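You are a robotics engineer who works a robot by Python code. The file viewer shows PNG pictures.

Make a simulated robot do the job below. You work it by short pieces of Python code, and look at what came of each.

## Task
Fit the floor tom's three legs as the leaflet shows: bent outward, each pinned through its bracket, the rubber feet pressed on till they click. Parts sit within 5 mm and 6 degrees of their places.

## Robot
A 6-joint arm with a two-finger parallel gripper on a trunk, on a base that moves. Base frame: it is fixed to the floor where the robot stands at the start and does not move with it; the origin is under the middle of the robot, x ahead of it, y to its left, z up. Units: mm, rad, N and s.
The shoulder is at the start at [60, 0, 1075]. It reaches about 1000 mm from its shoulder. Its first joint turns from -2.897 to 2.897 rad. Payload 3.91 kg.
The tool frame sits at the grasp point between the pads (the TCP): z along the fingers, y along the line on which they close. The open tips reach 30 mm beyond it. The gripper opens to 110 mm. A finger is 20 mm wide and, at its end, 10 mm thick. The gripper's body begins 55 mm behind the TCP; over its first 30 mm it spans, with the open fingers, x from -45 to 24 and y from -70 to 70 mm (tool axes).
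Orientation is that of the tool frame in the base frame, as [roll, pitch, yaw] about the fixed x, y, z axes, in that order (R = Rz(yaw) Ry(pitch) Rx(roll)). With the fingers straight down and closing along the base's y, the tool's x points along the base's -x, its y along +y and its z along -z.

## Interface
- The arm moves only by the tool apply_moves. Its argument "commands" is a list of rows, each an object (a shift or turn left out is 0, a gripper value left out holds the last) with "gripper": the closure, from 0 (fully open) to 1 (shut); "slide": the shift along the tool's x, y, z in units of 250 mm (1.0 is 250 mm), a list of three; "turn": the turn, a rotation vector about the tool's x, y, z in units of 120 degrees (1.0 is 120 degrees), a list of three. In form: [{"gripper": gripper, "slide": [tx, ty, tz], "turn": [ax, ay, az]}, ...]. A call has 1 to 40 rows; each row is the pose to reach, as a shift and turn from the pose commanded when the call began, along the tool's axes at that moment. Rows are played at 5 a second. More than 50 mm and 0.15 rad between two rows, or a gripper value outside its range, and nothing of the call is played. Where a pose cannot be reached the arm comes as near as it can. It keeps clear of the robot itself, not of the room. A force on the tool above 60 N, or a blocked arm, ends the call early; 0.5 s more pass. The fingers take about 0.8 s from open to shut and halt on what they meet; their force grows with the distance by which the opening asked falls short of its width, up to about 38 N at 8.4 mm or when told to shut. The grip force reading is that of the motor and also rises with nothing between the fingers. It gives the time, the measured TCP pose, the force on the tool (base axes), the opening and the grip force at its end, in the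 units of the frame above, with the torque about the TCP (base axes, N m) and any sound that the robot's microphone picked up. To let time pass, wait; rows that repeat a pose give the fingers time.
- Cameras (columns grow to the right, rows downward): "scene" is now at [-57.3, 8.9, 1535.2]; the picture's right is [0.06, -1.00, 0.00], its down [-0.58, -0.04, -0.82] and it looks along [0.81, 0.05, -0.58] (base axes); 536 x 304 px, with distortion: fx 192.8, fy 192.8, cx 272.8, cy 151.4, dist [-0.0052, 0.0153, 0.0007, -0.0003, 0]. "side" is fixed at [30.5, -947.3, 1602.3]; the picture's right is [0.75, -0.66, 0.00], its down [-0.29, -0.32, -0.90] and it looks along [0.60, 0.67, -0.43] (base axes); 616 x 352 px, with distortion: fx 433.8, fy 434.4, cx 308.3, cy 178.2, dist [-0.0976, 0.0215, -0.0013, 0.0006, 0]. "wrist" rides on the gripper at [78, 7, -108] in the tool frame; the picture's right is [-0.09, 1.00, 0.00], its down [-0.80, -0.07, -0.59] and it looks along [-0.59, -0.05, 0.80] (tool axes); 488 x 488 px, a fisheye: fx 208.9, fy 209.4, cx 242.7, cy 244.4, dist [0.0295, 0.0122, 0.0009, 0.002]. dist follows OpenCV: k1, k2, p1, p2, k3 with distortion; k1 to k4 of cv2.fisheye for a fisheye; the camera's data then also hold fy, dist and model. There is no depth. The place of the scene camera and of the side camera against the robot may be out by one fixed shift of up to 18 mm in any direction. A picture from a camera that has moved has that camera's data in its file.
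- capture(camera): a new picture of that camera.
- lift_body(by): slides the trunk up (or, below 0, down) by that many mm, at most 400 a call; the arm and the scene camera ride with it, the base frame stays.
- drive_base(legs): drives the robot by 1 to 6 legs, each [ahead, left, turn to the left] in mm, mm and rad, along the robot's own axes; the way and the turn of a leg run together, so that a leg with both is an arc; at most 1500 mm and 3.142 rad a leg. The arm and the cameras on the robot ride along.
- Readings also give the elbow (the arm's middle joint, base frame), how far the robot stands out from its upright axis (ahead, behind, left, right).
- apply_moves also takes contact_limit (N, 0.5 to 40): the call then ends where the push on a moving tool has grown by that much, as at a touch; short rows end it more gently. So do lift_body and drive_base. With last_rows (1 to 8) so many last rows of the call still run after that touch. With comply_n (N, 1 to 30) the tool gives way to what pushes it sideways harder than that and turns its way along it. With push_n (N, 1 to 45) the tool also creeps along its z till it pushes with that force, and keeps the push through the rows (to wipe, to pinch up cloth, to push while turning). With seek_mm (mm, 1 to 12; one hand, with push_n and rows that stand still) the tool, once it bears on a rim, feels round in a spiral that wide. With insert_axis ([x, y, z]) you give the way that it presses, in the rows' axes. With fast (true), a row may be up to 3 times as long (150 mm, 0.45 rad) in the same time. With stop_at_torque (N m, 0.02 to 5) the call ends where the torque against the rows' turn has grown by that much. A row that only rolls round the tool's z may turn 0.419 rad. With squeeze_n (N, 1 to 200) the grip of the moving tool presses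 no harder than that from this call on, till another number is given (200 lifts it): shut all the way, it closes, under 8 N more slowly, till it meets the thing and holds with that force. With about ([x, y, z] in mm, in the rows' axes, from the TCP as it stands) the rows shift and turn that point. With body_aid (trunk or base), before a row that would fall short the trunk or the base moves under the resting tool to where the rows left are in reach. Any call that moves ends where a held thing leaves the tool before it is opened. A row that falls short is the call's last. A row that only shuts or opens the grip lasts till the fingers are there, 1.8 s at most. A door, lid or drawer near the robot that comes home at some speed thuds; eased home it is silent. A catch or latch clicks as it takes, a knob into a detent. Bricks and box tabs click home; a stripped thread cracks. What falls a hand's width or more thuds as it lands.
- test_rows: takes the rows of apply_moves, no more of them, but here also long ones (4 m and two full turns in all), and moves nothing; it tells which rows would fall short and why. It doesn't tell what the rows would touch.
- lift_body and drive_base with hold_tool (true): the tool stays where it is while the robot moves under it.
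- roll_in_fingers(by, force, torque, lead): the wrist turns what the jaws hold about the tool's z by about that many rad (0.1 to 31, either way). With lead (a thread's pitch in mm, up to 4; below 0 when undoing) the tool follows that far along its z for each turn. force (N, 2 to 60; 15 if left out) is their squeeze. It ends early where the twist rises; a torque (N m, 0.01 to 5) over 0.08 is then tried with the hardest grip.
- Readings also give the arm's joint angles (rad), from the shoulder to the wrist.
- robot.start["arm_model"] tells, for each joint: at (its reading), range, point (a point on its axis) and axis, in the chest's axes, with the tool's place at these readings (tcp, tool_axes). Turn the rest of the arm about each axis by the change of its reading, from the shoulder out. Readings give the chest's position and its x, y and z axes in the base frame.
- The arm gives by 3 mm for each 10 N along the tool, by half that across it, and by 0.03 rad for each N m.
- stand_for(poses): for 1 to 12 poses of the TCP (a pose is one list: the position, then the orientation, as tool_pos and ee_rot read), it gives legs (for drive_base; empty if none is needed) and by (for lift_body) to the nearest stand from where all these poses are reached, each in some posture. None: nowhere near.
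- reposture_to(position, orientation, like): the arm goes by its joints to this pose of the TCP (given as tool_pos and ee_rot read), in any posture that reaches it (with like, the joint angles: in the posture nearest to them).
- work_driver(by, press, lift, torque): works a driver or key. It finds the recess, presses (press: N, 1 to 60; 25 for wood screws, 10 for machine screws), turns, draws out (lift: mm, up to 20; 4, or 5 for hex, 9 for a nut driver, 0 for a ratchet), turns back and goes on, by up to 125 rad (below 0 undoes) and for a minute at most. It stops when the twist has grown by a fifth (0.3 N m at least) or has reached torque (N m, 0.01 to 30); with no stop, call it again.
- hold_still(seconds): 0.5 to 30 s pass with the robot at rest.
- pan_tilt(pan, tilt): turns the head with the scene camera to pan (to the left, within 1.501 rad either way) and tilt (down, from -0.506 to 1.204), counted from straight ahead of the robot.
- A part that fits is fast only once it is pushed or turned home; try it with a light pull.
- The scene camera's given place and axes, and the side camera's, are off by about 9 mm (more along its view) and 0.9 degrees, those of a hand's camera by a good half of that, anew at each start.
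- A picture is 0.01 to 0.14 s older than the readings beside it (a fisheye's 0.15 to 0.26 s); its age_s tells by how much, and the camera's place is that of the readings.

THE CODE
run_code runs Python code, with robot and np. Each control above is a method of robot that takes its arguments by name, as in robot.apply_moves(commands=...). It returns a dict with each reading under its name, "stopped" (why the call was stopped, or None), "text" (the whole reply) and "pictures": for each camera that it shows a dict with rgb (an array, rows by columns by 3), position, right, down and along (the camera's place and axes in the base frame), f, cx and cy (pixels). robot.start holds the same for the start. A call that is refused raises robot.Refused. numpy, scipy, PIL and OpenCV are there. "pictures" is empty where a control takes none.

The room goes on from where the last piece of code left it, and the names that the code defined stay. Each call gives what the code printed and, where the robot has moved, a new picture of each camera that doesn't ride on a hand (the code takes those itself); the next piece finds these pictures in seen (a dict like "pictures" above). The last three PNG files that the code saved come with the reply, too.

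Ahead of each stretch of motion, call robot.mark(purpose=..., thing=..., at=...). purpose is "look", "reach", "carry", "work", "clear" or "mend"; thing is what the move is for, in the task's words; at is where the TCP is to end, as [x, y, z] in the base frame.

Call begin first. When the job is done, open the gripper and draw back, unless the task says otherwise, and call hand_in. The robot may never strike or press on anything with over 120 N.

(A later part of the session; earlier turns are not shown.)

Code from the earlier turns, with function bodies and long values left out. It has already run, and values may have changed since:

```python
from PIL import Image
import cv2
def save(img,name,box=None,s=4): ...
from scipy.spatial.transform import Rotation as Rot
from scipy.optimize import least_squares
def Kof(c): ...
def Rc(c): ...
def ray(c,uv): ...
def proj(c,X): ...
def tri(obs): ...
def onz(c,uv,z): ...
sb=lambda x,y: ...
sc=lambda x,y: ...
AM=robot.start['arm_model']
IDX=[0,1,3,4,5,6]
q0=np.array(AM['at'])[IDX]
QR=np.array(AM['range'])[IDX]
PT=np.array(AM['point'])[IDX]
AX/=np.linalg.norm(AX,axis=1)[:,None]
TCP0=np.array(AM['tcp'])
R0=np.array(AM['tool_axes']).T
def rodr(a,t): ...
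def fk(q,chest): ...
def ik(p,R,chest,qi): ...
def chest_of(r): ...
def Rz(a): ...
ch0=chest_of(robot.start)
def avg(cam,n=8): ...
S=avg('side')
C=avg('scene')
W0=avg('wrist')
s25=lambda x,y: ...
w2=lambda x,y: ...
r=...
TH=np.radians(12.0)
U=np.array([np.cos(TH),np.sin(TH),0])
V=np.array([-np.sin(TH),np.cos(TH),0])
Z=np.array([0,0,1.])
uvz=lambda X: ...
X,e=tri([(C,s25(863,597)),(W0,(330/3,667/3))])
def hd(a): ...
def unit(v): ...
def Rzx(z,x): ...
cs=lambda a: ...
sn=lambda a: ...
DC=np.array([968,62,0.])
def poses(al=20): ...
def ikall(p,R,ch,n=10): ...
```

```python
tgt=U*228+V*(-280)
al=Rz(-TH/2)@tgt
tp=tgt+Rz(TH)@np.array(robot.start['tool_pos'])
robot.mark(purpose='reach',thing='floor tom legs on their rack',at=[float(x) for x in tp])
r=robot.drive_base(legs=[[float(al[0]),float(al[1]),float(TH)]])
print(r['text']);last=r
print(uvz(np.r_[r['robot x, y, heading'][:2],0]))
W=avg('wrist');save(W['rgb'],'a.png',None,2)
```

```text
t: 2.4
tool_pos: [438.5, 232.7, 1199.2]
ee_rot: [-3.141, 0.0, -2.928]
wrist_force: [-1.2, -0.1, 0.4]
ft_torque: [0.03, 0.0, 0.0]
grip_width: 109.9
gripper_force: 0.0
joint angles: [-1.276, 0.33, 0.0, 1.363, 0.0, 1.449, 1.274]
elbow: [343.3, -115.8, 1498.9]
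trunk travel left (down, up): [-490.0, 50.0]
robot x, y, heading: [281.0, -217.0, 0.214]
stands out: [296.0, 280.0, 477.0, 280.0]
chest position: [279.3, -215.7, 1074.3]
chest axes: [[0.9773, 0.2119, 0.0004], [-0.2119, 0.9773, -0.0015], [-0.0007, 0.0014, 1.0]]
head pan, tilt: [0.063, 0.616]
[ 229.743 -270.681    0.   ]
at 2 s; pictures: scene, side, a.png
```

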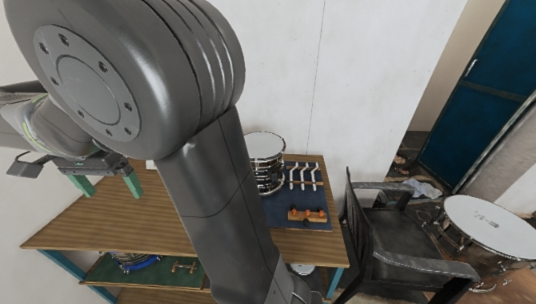

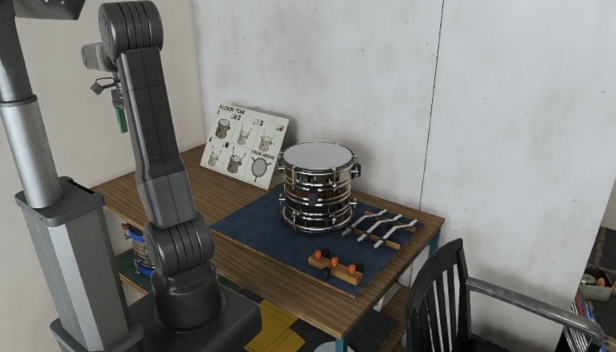

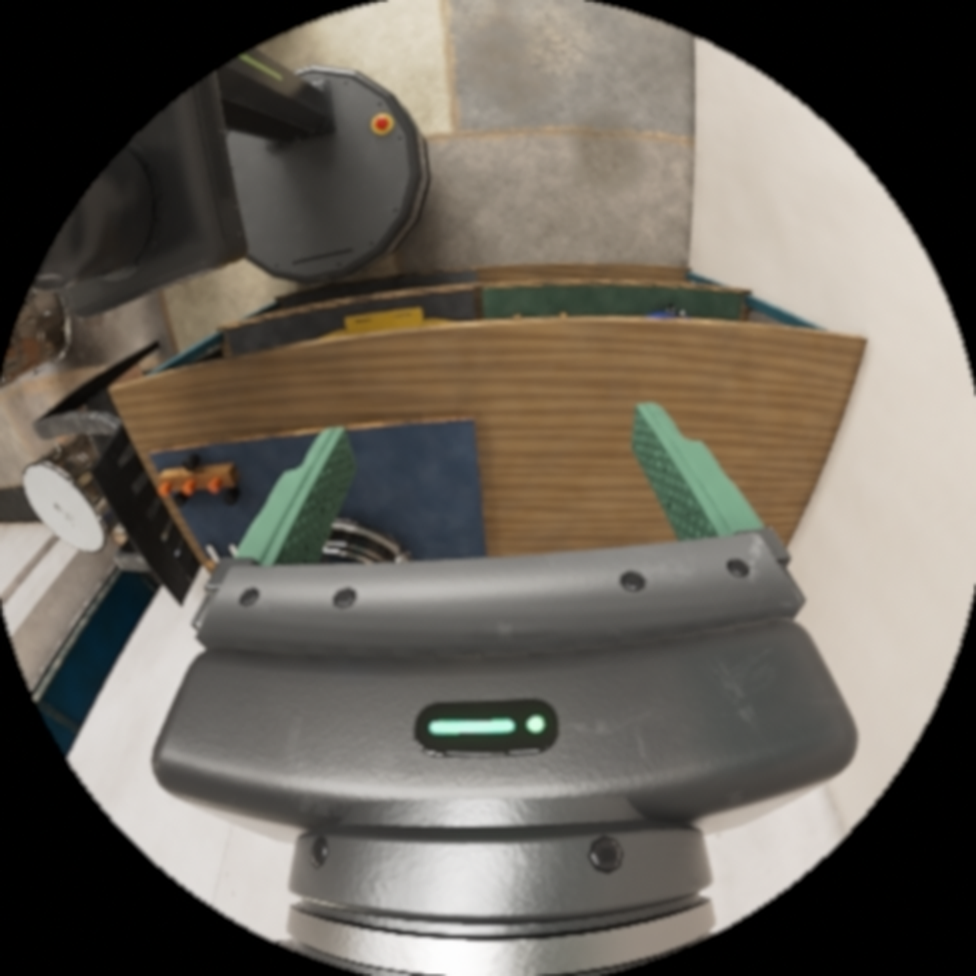

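```python
from scipy.spatial.transform import Slerp
from scipy.ndimage import gaussian_filter1d
def pose_of(r): return np.array(r['tool_pos'],float),Rot.from_euler('xyz',r['ee_rot']).as_matrix()
CMD=list(pose_of(last)); GR=[0.0]
def gw(w): return float(np.clip(1-w/110,0,1))
def mkpath(wps,vs=45,ws=0.135,blend=0.8,ease=True,start=None):
    st=start or CMD
    ps=[st[0]]+[np.array(w[0],float) for w in wps];Rs=[st[1]]+[w[1] for w in wps]
    d=[max(np.linalg.norm(ps[i+1]-ps[i])/vs,Rot.from_matrix(Rs[i+1]@Rs[i].T).magnitude()/ws,1e-3) for i in range(len(wps))]
    s=np.r_[0,np.cumsum(d)];T=s[-1];N=600;t=np.linspace(0,T,N)
    Pp=np.c_[[np.interp(t,s,np.array(ps)[:,k]) for k in range(3)]].T
    Q=Slerp(s,Rot.from_matrix(Rs))(np.clip(t,0,T)).as_quat()
    for i in range(1,N):
        if Q[i]@Q[i-1]<0:Q[i]*=-1
    A=np.c_[Pp,Q]
    if len(wps)>1 and blend>0:
        B=np.r_[2*A[0]-A[:0:-1],A,2*A[-1]-A[-2::-1]];A=gaussian_filter1d(B,min(blend/T*N,N/5),axis=0)[N-1:2*N-1]
    if ease:
        n=int(np.ceil(T+1.4)); w=np.ones(n)
        for i,f in enumerate((0.45,0.85)):
            if i<n: w[i]=min(w[i],f);w[n-1-i]=min(w[n-1-i],f)
    else: n=max(1,int(np.ceil(T)));w=np.ones(n)
    tt=np.cumsum(w)/w.sum()*T
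    A=np.c_[[np.interp(tt,t,A[:,k]) for k in range(7)]].T
    return [(a[:3],Rot.from_quat(a[3:]).as_matrix()) for a in A]
def rows_of(path,g=None):
    rows=[]
    for i,(p,R) in enumerate(path):
        row={'slide':[float(x) for x in CMD[1].T@(p-CMD[0])/250],'turn':[float(x) for x in Rot.from_matrix(CMD[1].T@R).as_rotvec()/np.radians(120)]}
        if g is not None: row['gripper']=g
        rows.append(row)
    return rows
def qnow(): return np.array(last['joint angles'])[IDX]
def sim(path,q=None,ch=None,verbose=True,every=2):
    q=qnow() if q is None else q;ch=ch or chest_of(last);worst=0;mj=0
    for i,(p,R) in enumerate(path):
        q2,e=ik(p,R,ch,q);mj=max(mj,np.abs(q2-q).max());q=q2;worst=max(worst,e)
        if verbose and (i%every==0 or i==len(path)-1 or e>1): print(i,np.round(p),np.round(q,2),round(e,1))
    return q,worst,mj
LOG=[]
def report(r):
    p,R=pose_of(r)
    print('t',r['t'],'pos',p,'dp',p-CMD[0],'drot(deg)',np.degrees(Rot.from_matrix(R@CMD[1].T).as_rotvec()).round(2))
    print('  F',r['wrist_force'],'T',r['ft_torque'],'w',r['grip_width'],'gf',r['gripper_force'],'q',r['joint angles'],'chest',r['chest position'],'STOP:',r['stopped'])
    known=('t:','tool_pos','ee_rot','wrist_force','ft_torque','grip_width','gripper_force','joint angles','elbow','trunk travel','robot x','stands out','chest','head pan')
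    for l in r['text'].split('\n'):
        if not l.startswith(known): print('  >>',l)
def play(path,g=None,**kw):
    global last
    r=robot.apply_moves(commands=rows_of(path,g),**kw);last=r;LOG.append(r)
    CMD[0],CMD[1]=path[-1];report(r)
    if r['stopped'] or any(k in kw for k in('comply_n','push_n')): CMD[0],CMD[1]=pose_of(r)
    return r
def go(wps,g=None,vs=45,ws=0.135,blend=0.8,ease=True,**kw): return play(mkpath(wps,vs,ws,blend,ease),g,**kw)
def test(path): print(robot.test_rows(commands=rows_of(path))['text'])
VW={}
def shot(name,n=12):
    avg('wrist',2)
    c=avg('wrist',n);c['tp'],c['tR']=pose_of(last);c['w']=last['grip_width'];VW[name]=c;return c
C1=avg('scene');W['tp'],W['tR']=pose_of(last);VW['w0']=W
Rl=Rzx(cs(28)*hd(33)-sn(28)*Z,-Z)
path=mkpath([([885,490,1090],Rl)]);print(sim(path));test(path)
robot.mark(purpose='look',thing='leaflet',at=[885,490,1090])
r=play(path);print(r['pictures'].keys())
c=shot('leaf');save(c['rgb'][::-1,::-1],'a.png',None,2)
def rect(c,o,ex,ey,w,h,s,gain=1,gam=1):
    xs=(np.arange(int(w*s))+.5)/s-w/2;ys=(np.arange(int(h*s))+.5)/s-h/2
    G=o+xs[None,:,None]*ex+ys[:,None,None]*ey
    uv=proj(c,G.reshape(-1,3)).reshape(len(ys),len(xs),2).astype(np.float32)
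    im=cv2.remap(c.get('fl',c['rgb']).astype(np.float32),uv[...,0],uv[...,1],cv2.INTER_LANCZOS4)
    return (255*np.clip(im*gain/255,0,1)**gam).astype(np.uint8)
Image.fromarray(rect(c,np.array([990,598,930.]),-V,-(cs(20)*Z+sn(20)*U),520,420,2.7)).save('b.png')
save(C1['rgb'],'c.png',(240,120,350,240),9)
```

```text
0 [ 454.  242. 1195.] [-1.26  0.35  1.35 -0.03  1.42  1.25] 0.0
2 [ 520.  280. 1179.] [-1.19  0.44  1.31 -0.17  1.28  1.17] 0.0
4 [ 591.  321. 1162.] [-1.11  0.55  1.27 -0.32  1.11  1.11] 0.0
6 [ 662.  361. 1145.] [-1.04  0.66  1.21 -0.47  0.92  1.1 ] 0.0
8 [ 733.  402. 1127.] [-0.97  0.79  1.12 -0.65  0.75  1.12] 0.0
10 [ 803.  443. 1110.] [-0.9   0.94  1.   -0.86  0.58  1.2 ] 0.0
12 [ 869.  481. 1094.] [-0.83  1.1   0.82 -1.08  0.46  1.3 ] 0.0
13 [ 885.  490. 1090.] [-0.81  1.15  0.76 -1.13  0.44  1.31] 0.0
(array([-0.811,  1.147,  0.761, -1.13 ,  0.436,  1.314]), np.float64(1.989457442825788e-12), np.float64(0.11938119932421376))
every row is in reach
t 6.3 pos [ 885.5  490.5 1089.6] dp [ 0.5  0.5 -0.4] drot(deg) [-0.17  0.24 -0.16]
  F [-0.3, -0.2, 0.2] T [-0.02, 0.02, 0.02] w 109.9 gf 0.0 q [-0.812, 1.141, 0.0, 0.764, -1.127, 0.438, 1.312] chest [281.2, -216.4, 1073.7] STOP: None
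  >> joints allow a turn about the tool's z of: [1.571, -4.363]
dict_keys([])
at 6 s; pictures: scene, side, a.png, b.png, c.png
```

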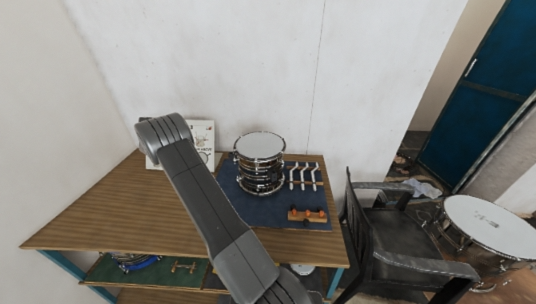

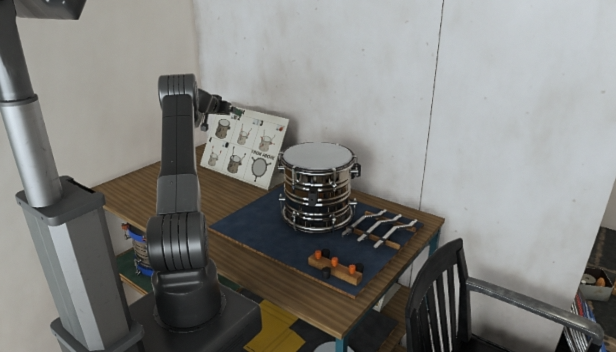

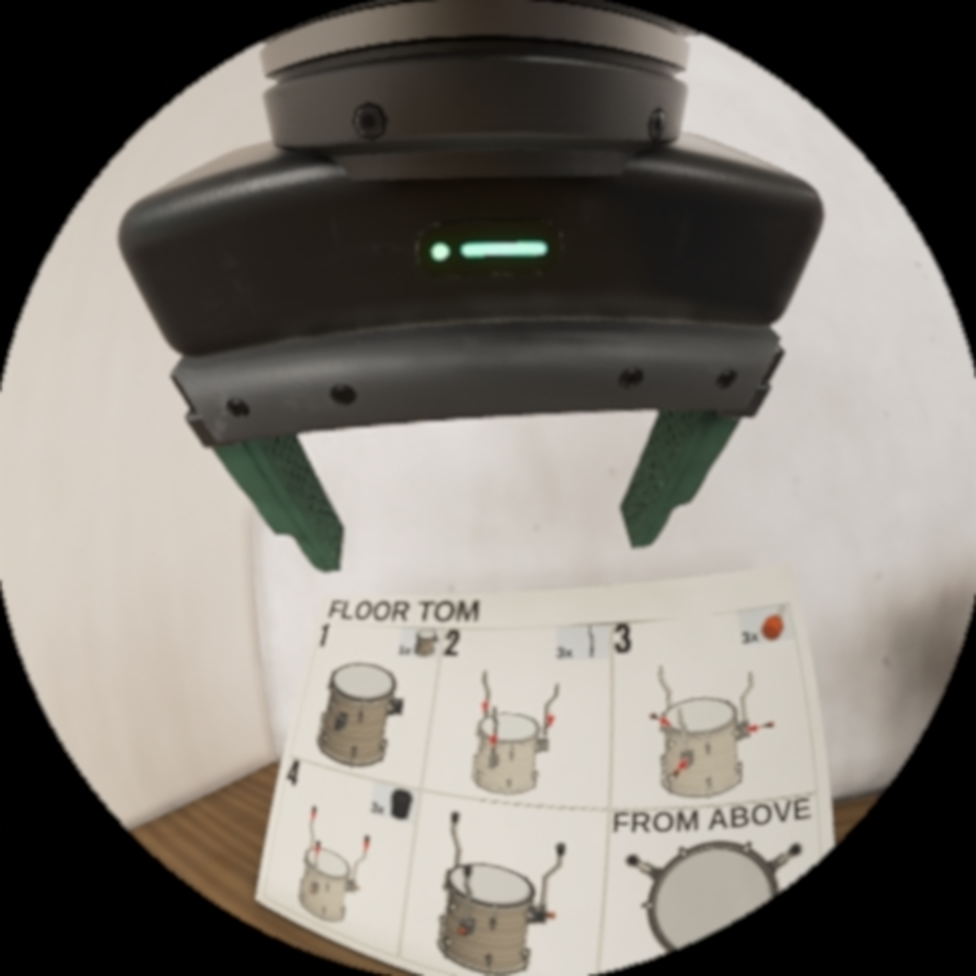

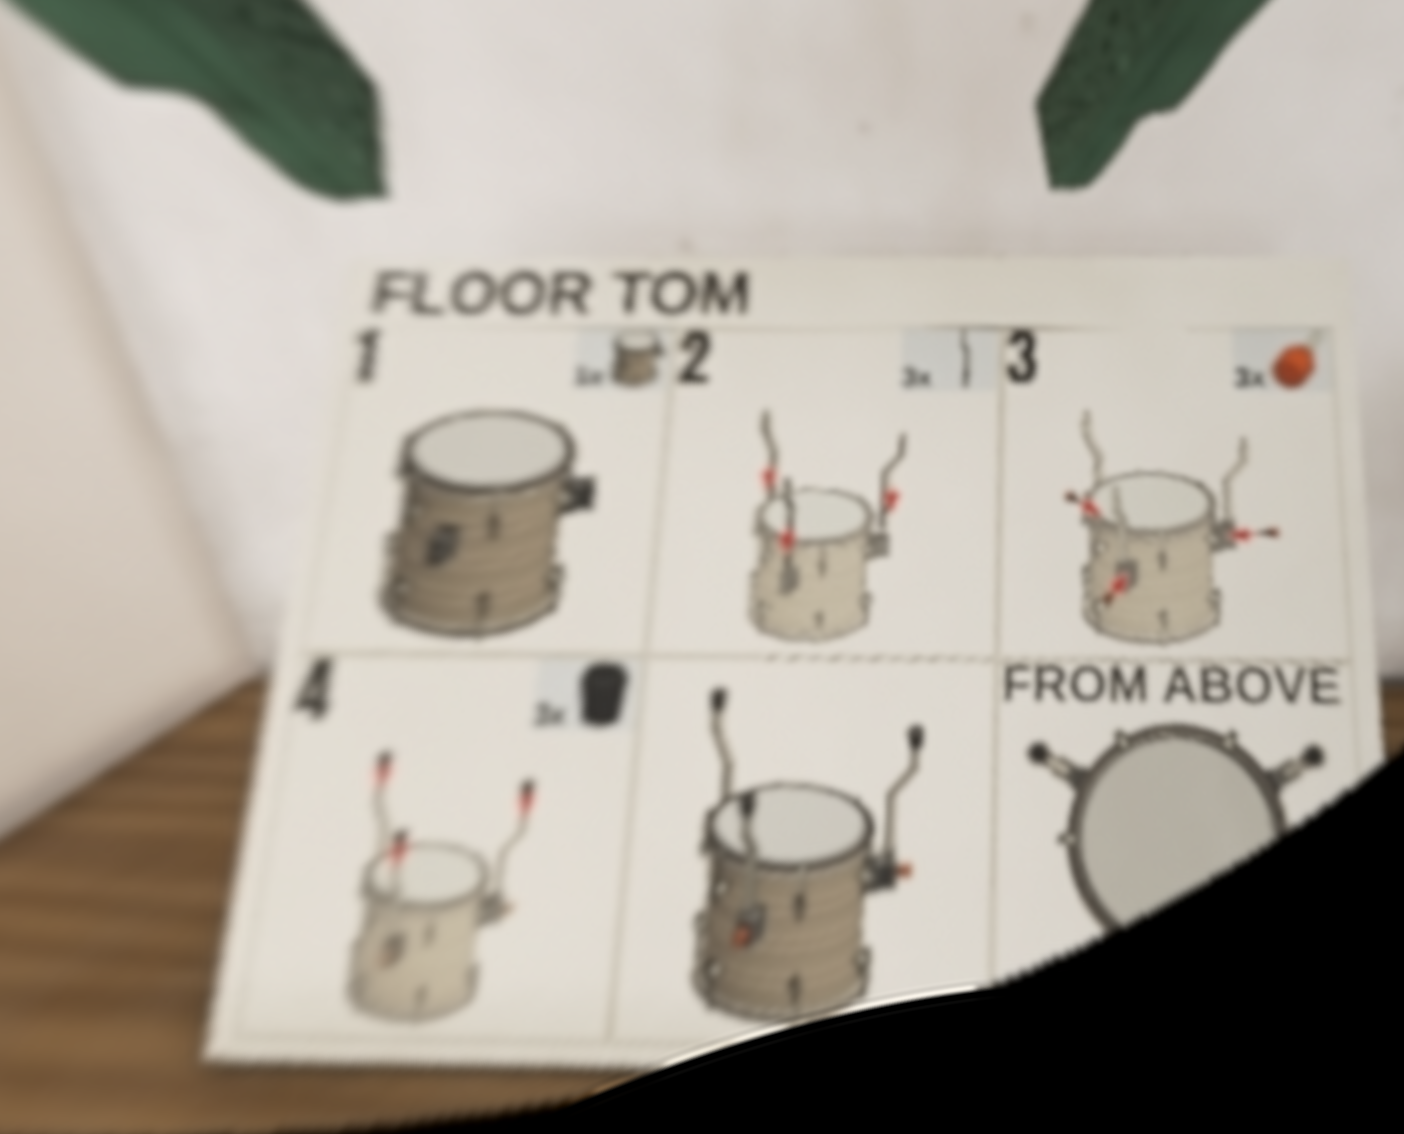

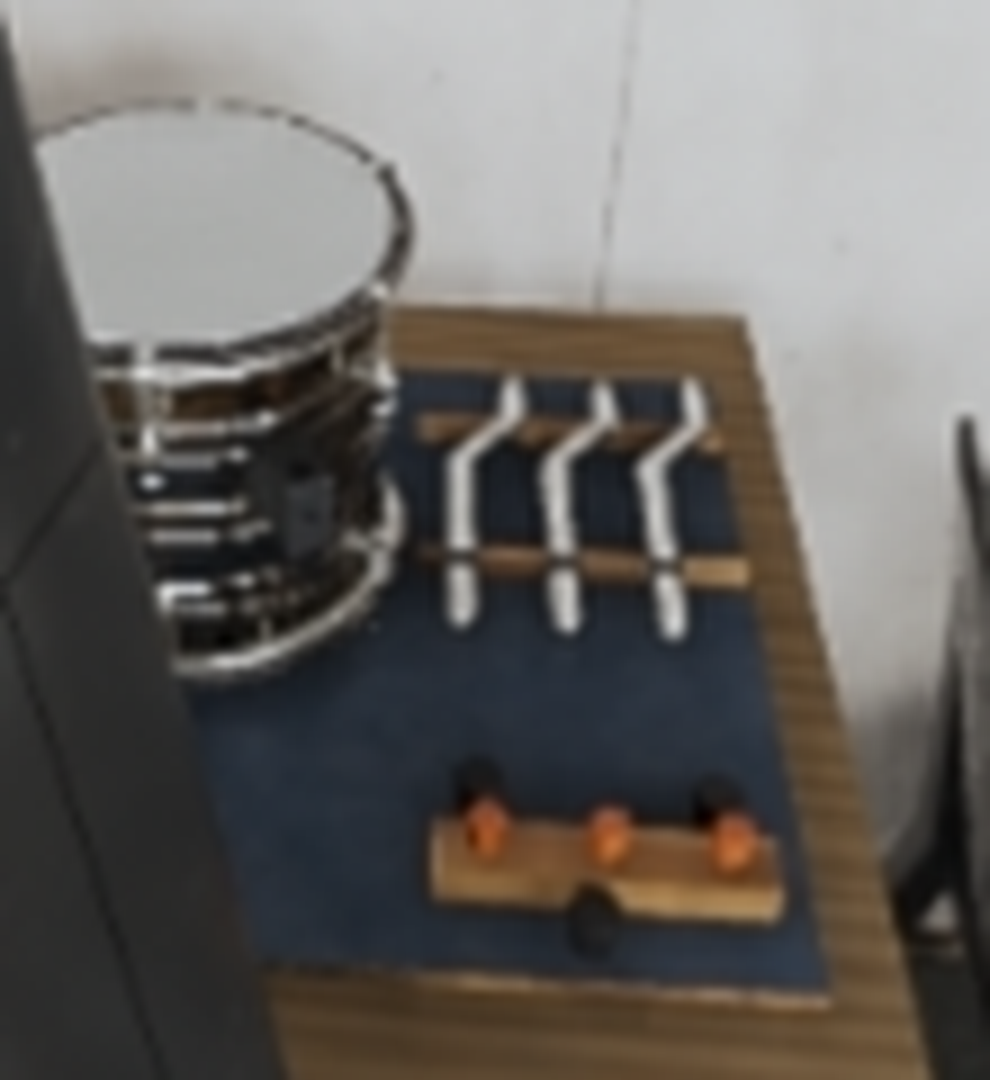

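```python
C2=avg('scene');S2=avg('side')
R1=Rzx(sn(28)*hd(0)-cs(28)*Z,-hd(0))
path=mkpath([([965,245,1080],R1)]);print(sim(path,verbose=False))
robot.mark(purpose='look',thing='left leg bracket, on the way to the legs',at=[965,245,1080])
r=play(path,g=gw(70))
c=shot('C1');save(c['rgb'][::-1,::-1],'a.png',None,2.5)
R2=Rzx(sn(20)*hd(12)-cs(20)*Z,-hd(12))
path=mkpath([([905,90,1095],Rzx(sn(24)*hd(6)-cs(24)*Z,-hd(6))),([890,-75,1075],R2)]);print(sim(path,verbose=False))
robot.mark(purpose='look',thing='near leg bracket, on the way to the legs',at=[890,-75,1075])
r=play(path,g=gw(40))
c=shot('A1');save(c['rgb'][::-1,::-1],'b.png',None,2.5)
```

```text
(array([-0.579,  1.017,  0.708, -0.387,  1.09 ,  0.916]), np.float64(5.386952145173917e-13), np.float64(0.14116697025732317))
t 8.4 pos [ 968.3  242.1 1080.4] dp [ 3.3 -2.9  0.4] drot(deg) [ 0.28  0.04 -0.06]
  F [0.5, -0.3, -0.1] T [-0.01, -0.03, 0.0] w 70.1 gf 0.1 q [-0.572, 1.016, 0.0, 0.709, -0.382, 1.086, 0.913] chest [281.7, -216.9, 1073.6] STOP: None
  >> joints allow a turn about the tool's z of: [2.094, -3.84]
(array([-0.155,  0.557,  1.462, -0.077,  0.777,  0.205]), np.float64(3.2829027396712918e-12), np.float64(0.14221265944270045))
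t 11.2 pos [ 892.   -75.3 1077.2] dp [ 2.  -0.3  2.2] drot(deg) [ 0.12 -0.15 -0.07]
  F [0.5, -0.4, -0.8] T [-0.02, 0.02, -0.01] w 40.4 gf 0.0 q [-0.15, 0.56, 0.0, 1.456, -0.073, 0.778, 0.197] chest [280.8, -216.9, 1074.9] STOP: None
  >> joints allow a turn about the tool's z of: [2.793, -3.142]
at 11 s; pictures: scene, side, a.png, b.png
```

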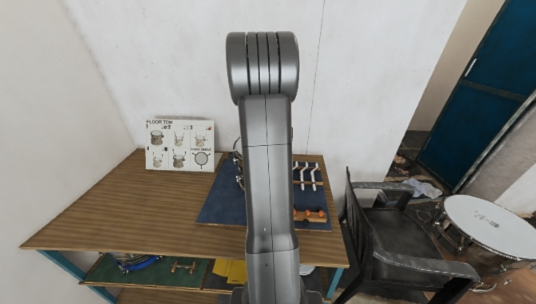

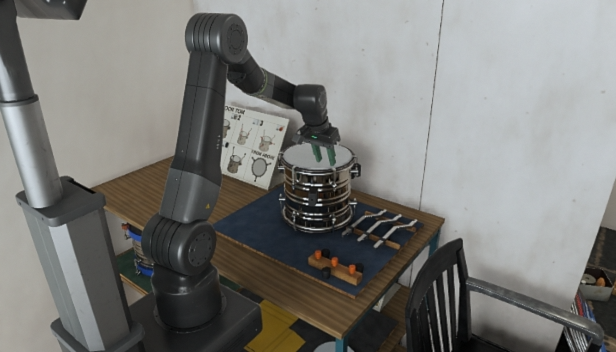

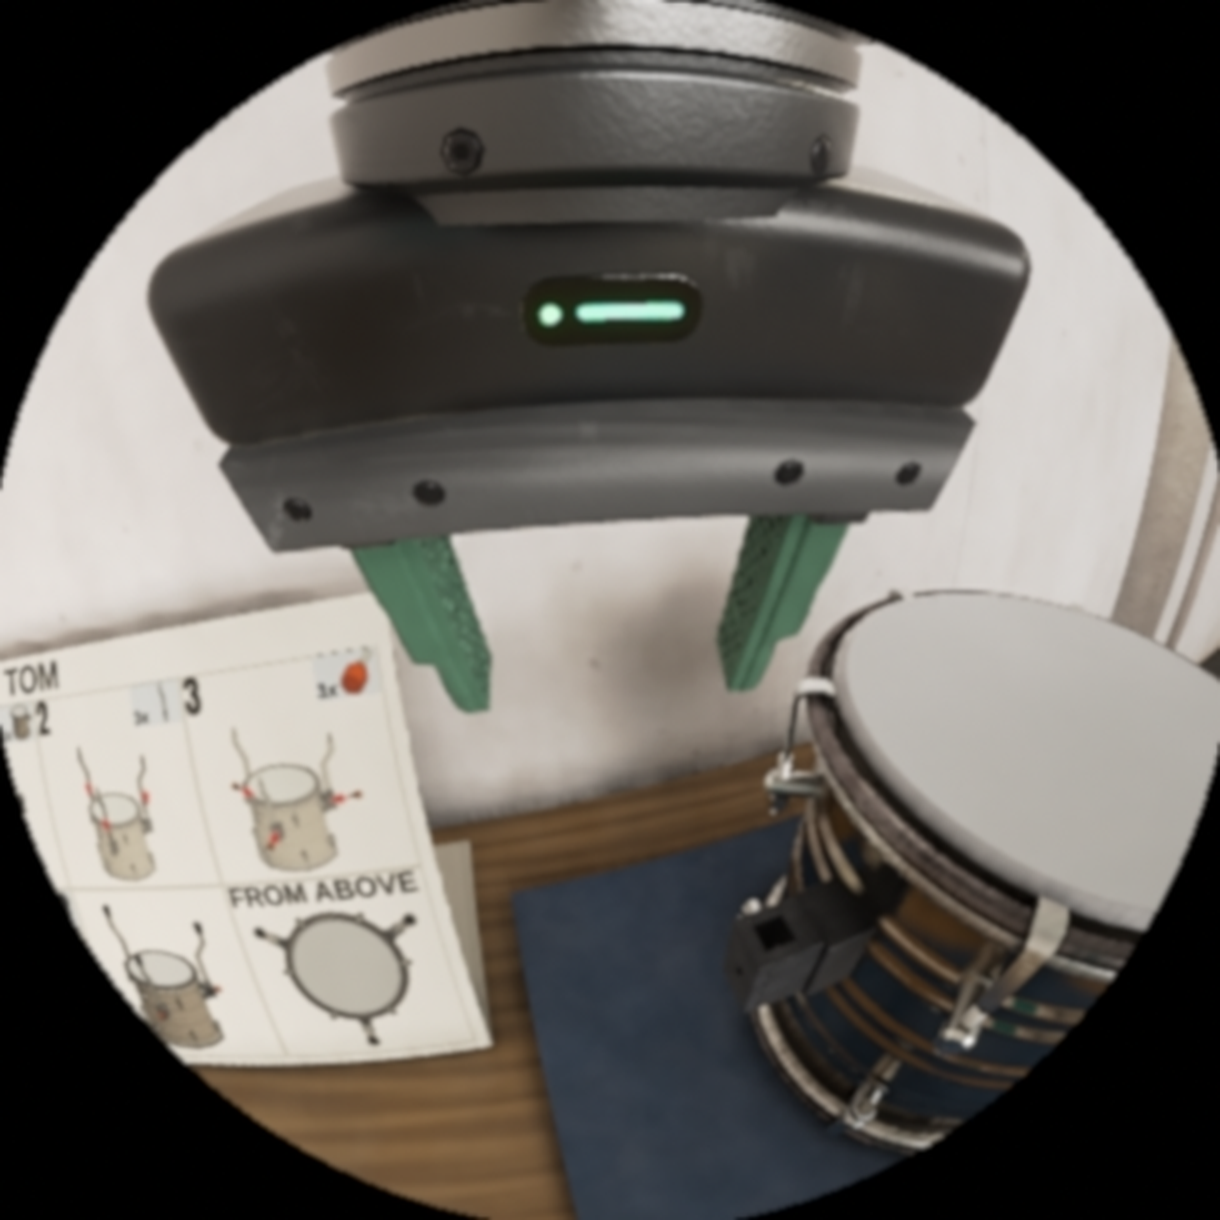

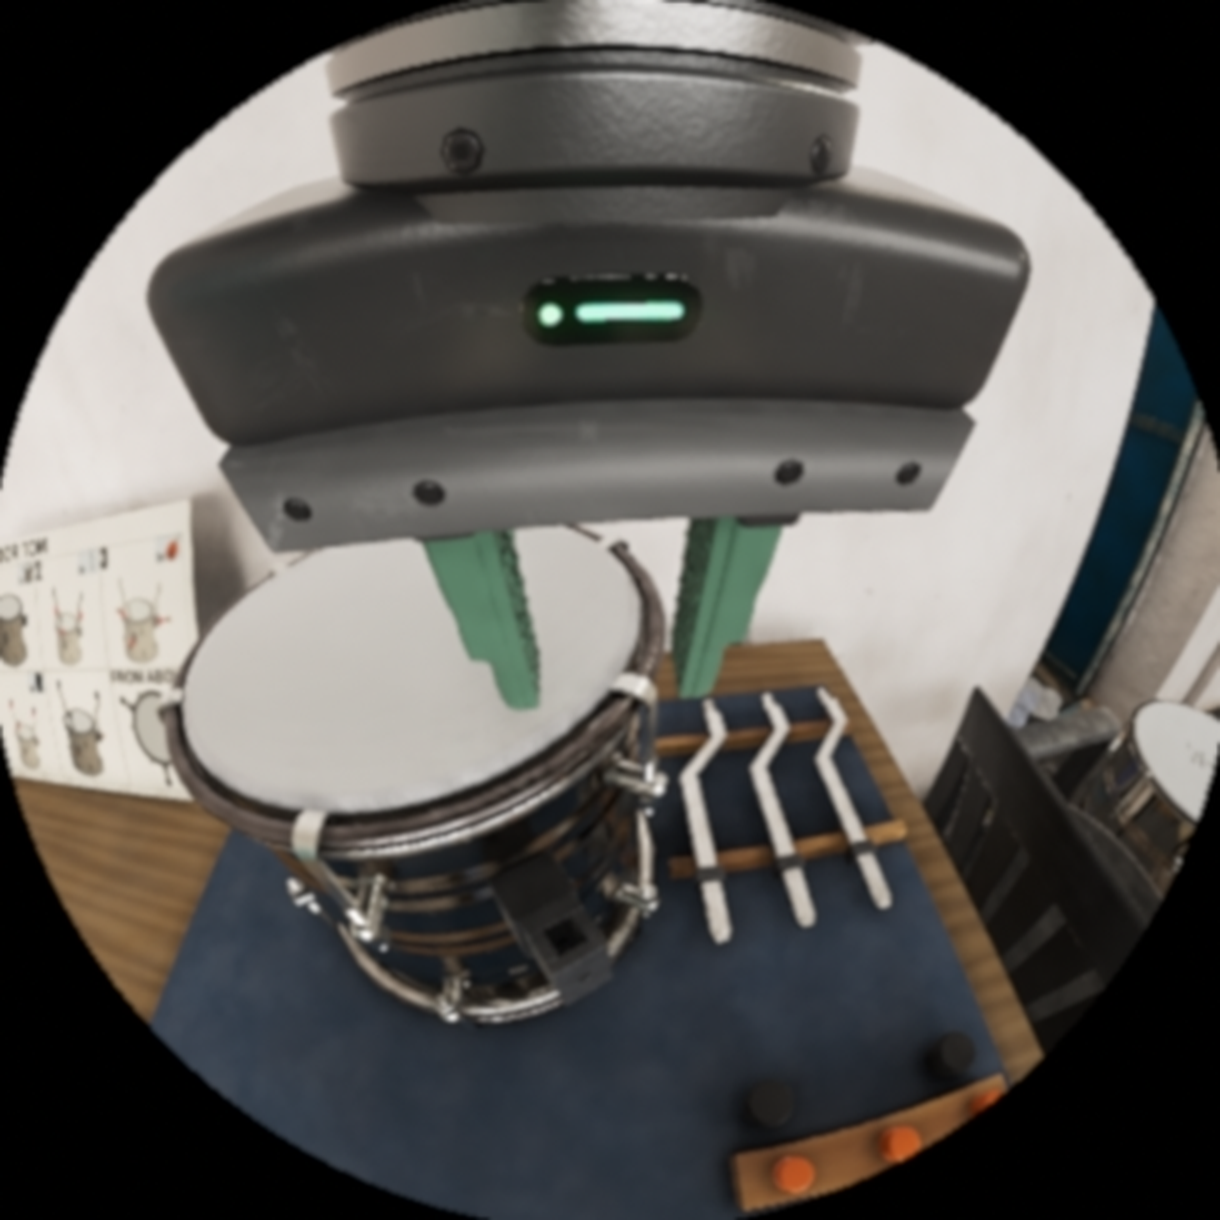

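```python
r=robot.capture(camera='wrist');print(r.keys())
Wst=robot.start['pictures']['wrist'];p_,R_=pose_of(robot.start)
print(R_.T@(Wst['position']-p_),'\n',R_.T@Rc(Wst))
for n,c in VW.items(): print(n,c['tR'].T@(c['position']-c['tp']),np.degrees(Rot.from_matrix(c['tR'].T@Rc(c)@(R_.T@Rc(Wst)).T).as_rotvec()))
for i in range(3):
    c=robot.capture(camera='wrist')['pictures']['wrist'];print(c['position'],c['right'],c['along'])
from PIL import ImageDraw
def crop(c,box,s,gain=1,gam=1,pts=None,lines=None,grid=10):
    x0,y0,x1,y1=box
    xs=x0+np.arange(int((x1-x0)*s))/s;ys=y0+np.arange(int((y1-y0)*s))/s
    gx,gy=np.meshgrid(xs,ys)
    im=cv2.remap(c.get('fl',c['rgb']).astype(np.float32),gx.astype(np.float32),gy.astype(np.float32),cv2.INTER_LANCZOS4)
    im=Image.fromarray((255*np.clip(im*gain/255,0,1)**gam).astype(np.uint8));d=ImageDraw.Draw(im)
    if pts is not None:
        for p in np.array(pts).reshape(-1,2):
            x,y=(p[0]-x0)*s,(p[1]-y0)*s;d.ellipse([x-2,y-2,x+2,y+2],fill=(255,0,0))
    for L in lines or []:
        d.line([((p[0]-x0)*s,(p[1]-y0)*s) for p in L],fill=(0,255,255),width=1)
    return im
def fingerpts(w): return np.array([[x,sg*(w/2+dy),30] for sg in(-1,1) for x,dy in((10,0),(10,10),(-10,0))])
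ims=[]
for n in('leaf','C1','A1'):
    c=VW[n];ims.append(np.array(crop(c,(130,180,370,280),6,pts=proj(Wst,fingerpts(c['w'])@R_.T+p_))))
Image.fromarray(np.vstack(ims)).save('a.png')
crop(VW['A1'],(230,75,310,155),12,gain=2.5,gam=.8).save('b.png')
crop(VW['C1'],(120,70,210,150),12,gain=2.5,gam=.8).save('c.png')
```

```text
dict_keys(['stopped', 'text', 'taken', 'pictures'])
[  77.311    6.376 -107.14 ] 
 [[-0.087 -0.801 -0.592]
 [ 0.996 -0.071 -0.05 ]
 [-0.002 -0.594  0.804]]
w0 [  77.668    7.471 -107.804] [ 0.165 -0.071  0.028]
leaf [  78.854    6.547 -109.154] [ 0.099 -0.132  0.076]
C1 [  79.476    7.571 -108.151] [ 0.114 -0.116  0.1  ]
A1 [  79.722    5.87  -109.065] [ 0.108 -0.038 -0.043]
[ 780.8  -92.9 1152.1] [-0.127  0.991  0.031] [ 0.826  0.123 -0.55 ]
[ 780.8  -92.9 1152.1] [-0.127  0.991  0.031] [ 0.826  0.123 -0.55 ]
[ 780.8  -92.9 1152.1] [-0.127  0.991  0.031] [ 0.826  0.123 -0.55 ]
at 11 s; pictures: a.png, b.png, c.png
```

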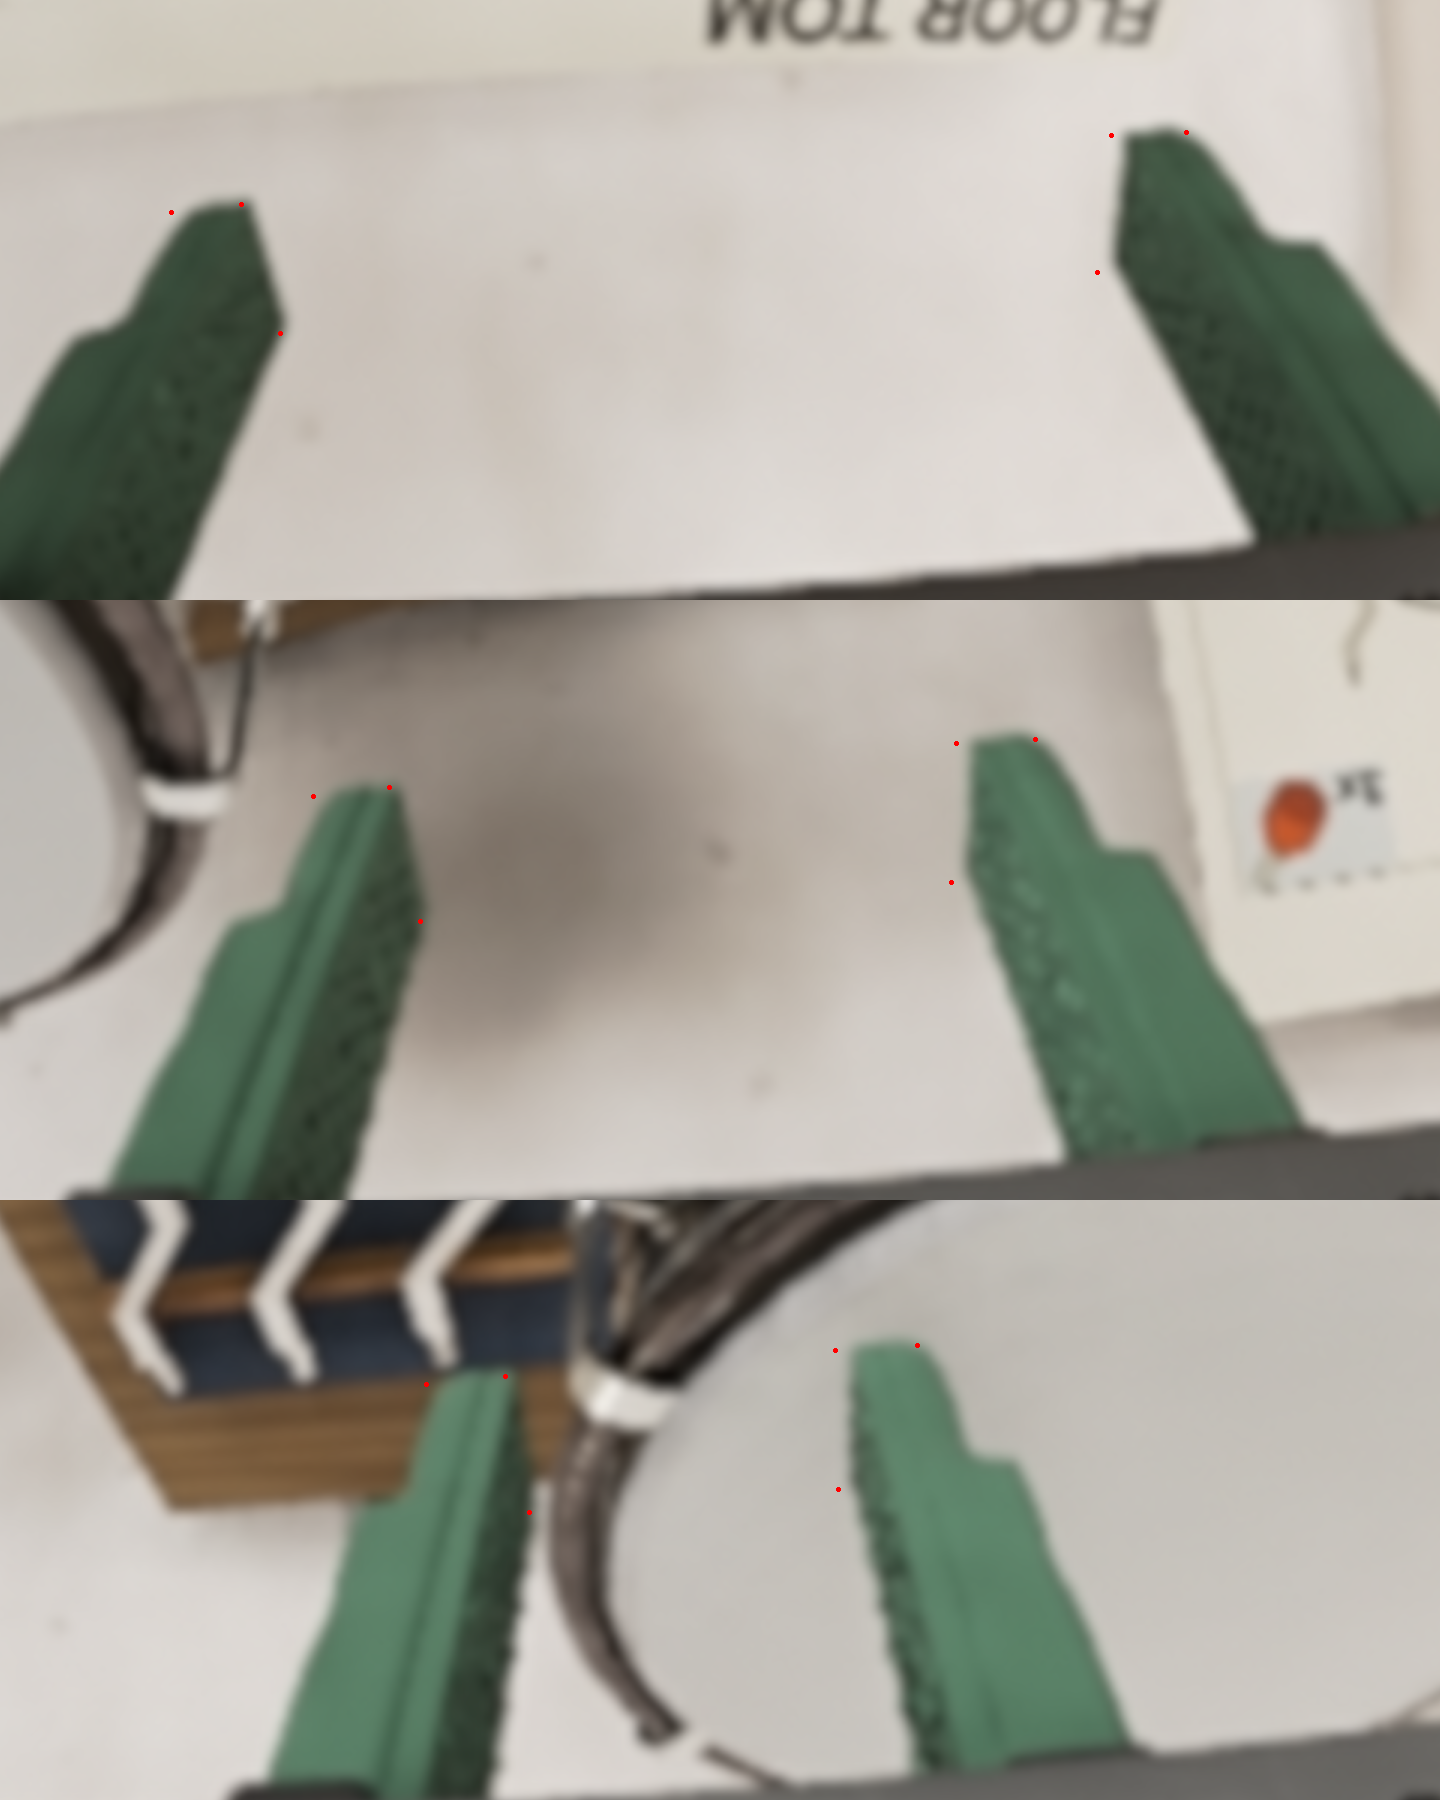

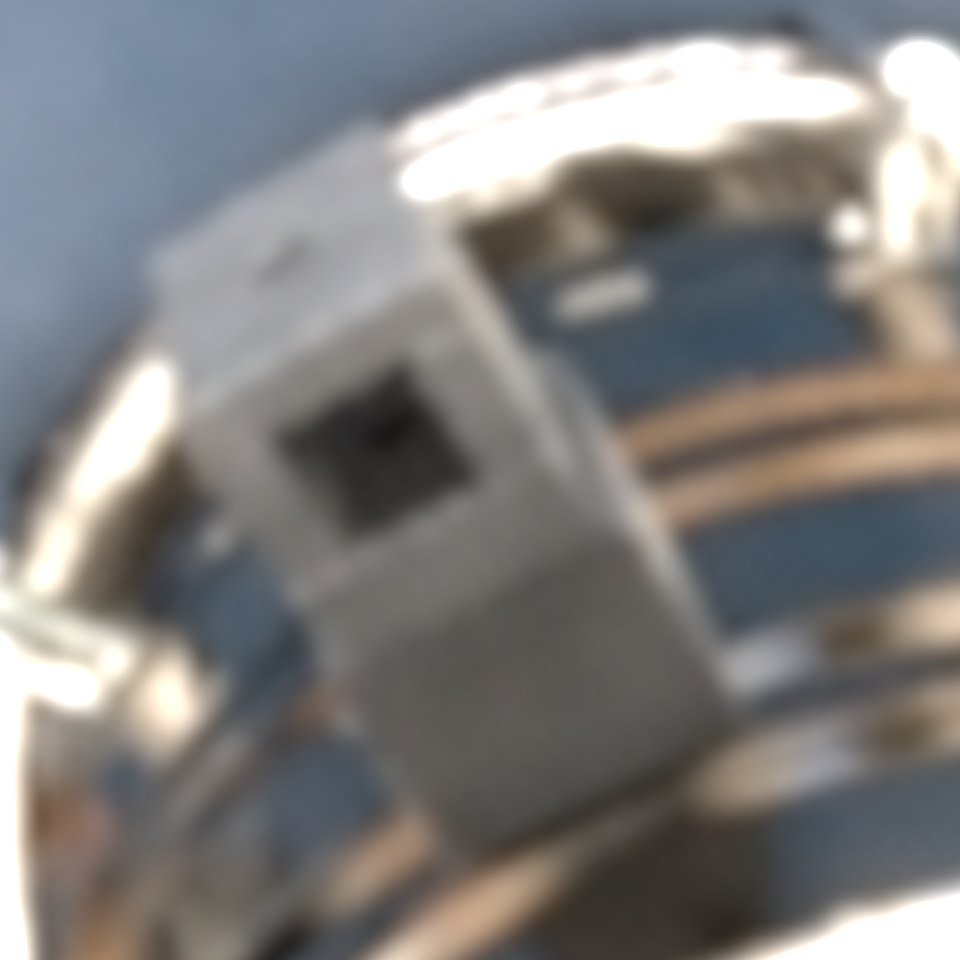

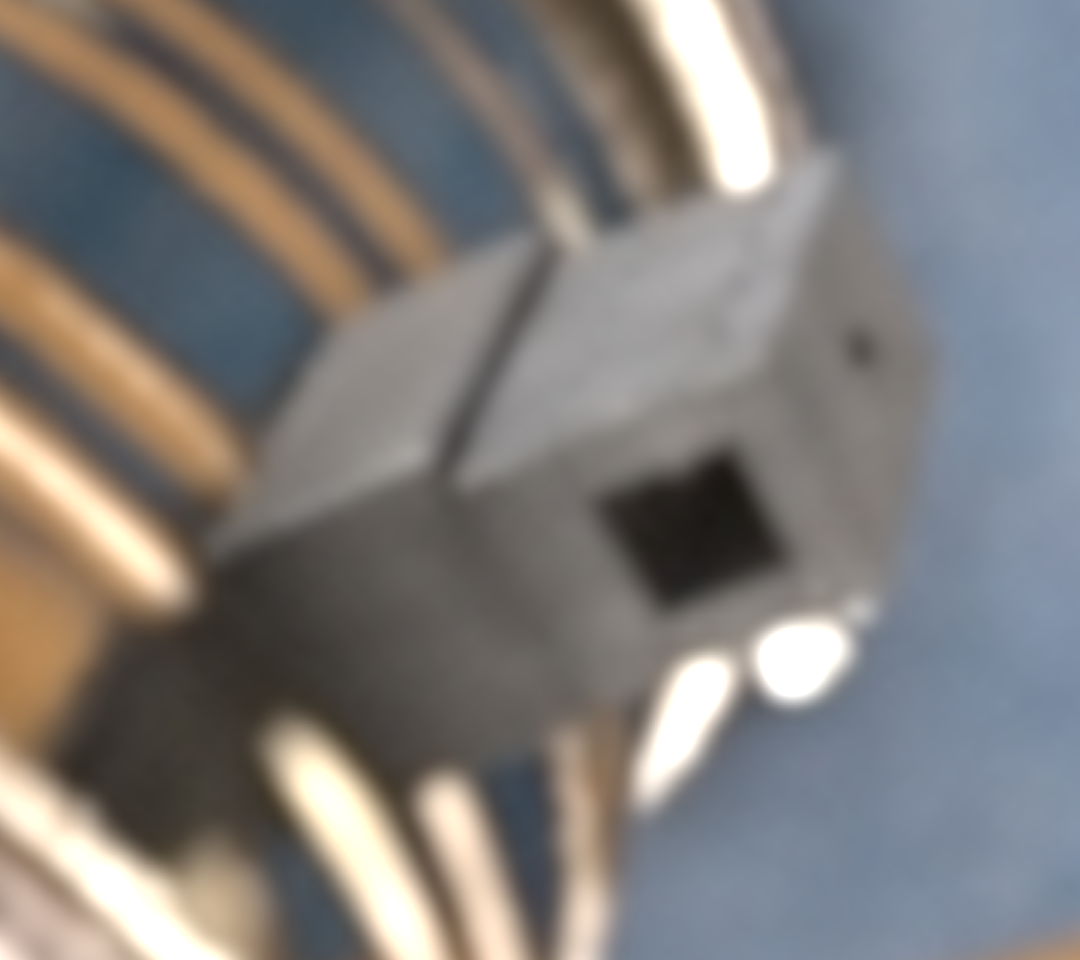

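```python
def topview(c,u0,v0,z,w,h,s,gain=1,gam=1,step=20):
    im=Image.fromarray(rect(c,U*u0+V*v0+Z*z,-V,-U,w,h,s,gain,gam));d=ImageDraw.Draw(im,'RGBA')
    for v in np.arange(np.ceil((v0-w/2)/step)*step,v0+w/2,step):
        x=(v0-v+w/2)*s-.5;d.line([(x,0),(x,h*s)],fill=(0,255,255,60));d.text((x+2,2),'%d'%v,fill=(255,255,0,255))
    for u in np.arange(np.ceil((u0-h/2)/step)*step,u0+h/2,step):
        y=(u0-u+h/2)*s-.5;d.line([(0,y),(w*s,y)],fill=(0,255,255,60));d.text((2,y+2),'%d'%u,fill=(255,255,0,255))
    return im
topview(VW['A1'],980,-370,812,260,320,4).save('a.png')
topview(VW['A1'],950,-150,1024,340,340,3).save('b.png')
topview(VW['C1'],950,-150,1024,340,340,3).save('c.png')
hA=np.array([(272,437),(400,366),(480,478),(350,543)])/12+[230,75]
hC=np.array([(593,497),(733,448),(795,560),(663,612)])/12+[120,70]
for zz in (950,960):
    a=onz(VW['A1'],hA,zz);c_=onz(VW['C1'],hC,zz);print(a.mean(0),c_.mean(0),np.linalg.norm(a-np.roll(a,1,0),axis=1),np.linalg.norm(c_-np.roll(c_,1,0),axis=1),np.linalg.norm(a.mean(0)-c_.mean(0))/3**.5)
```

```text
[855.088 -58.961 950.   ] [943.163 188.396 950.   ] [11.582 11.796 11.958 12.03 ] [12.142 12.387 11.381 12.331] 151.59453167830614
[851.412 -60.64  960.   ] [938.088 191.634 960.   ] [11.009 11.212 11.366 11.435] [11.499 11.731 10.778 11.678] 154.00772420329085
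at 11 s; pictures: a.png, b.png, c.png
```

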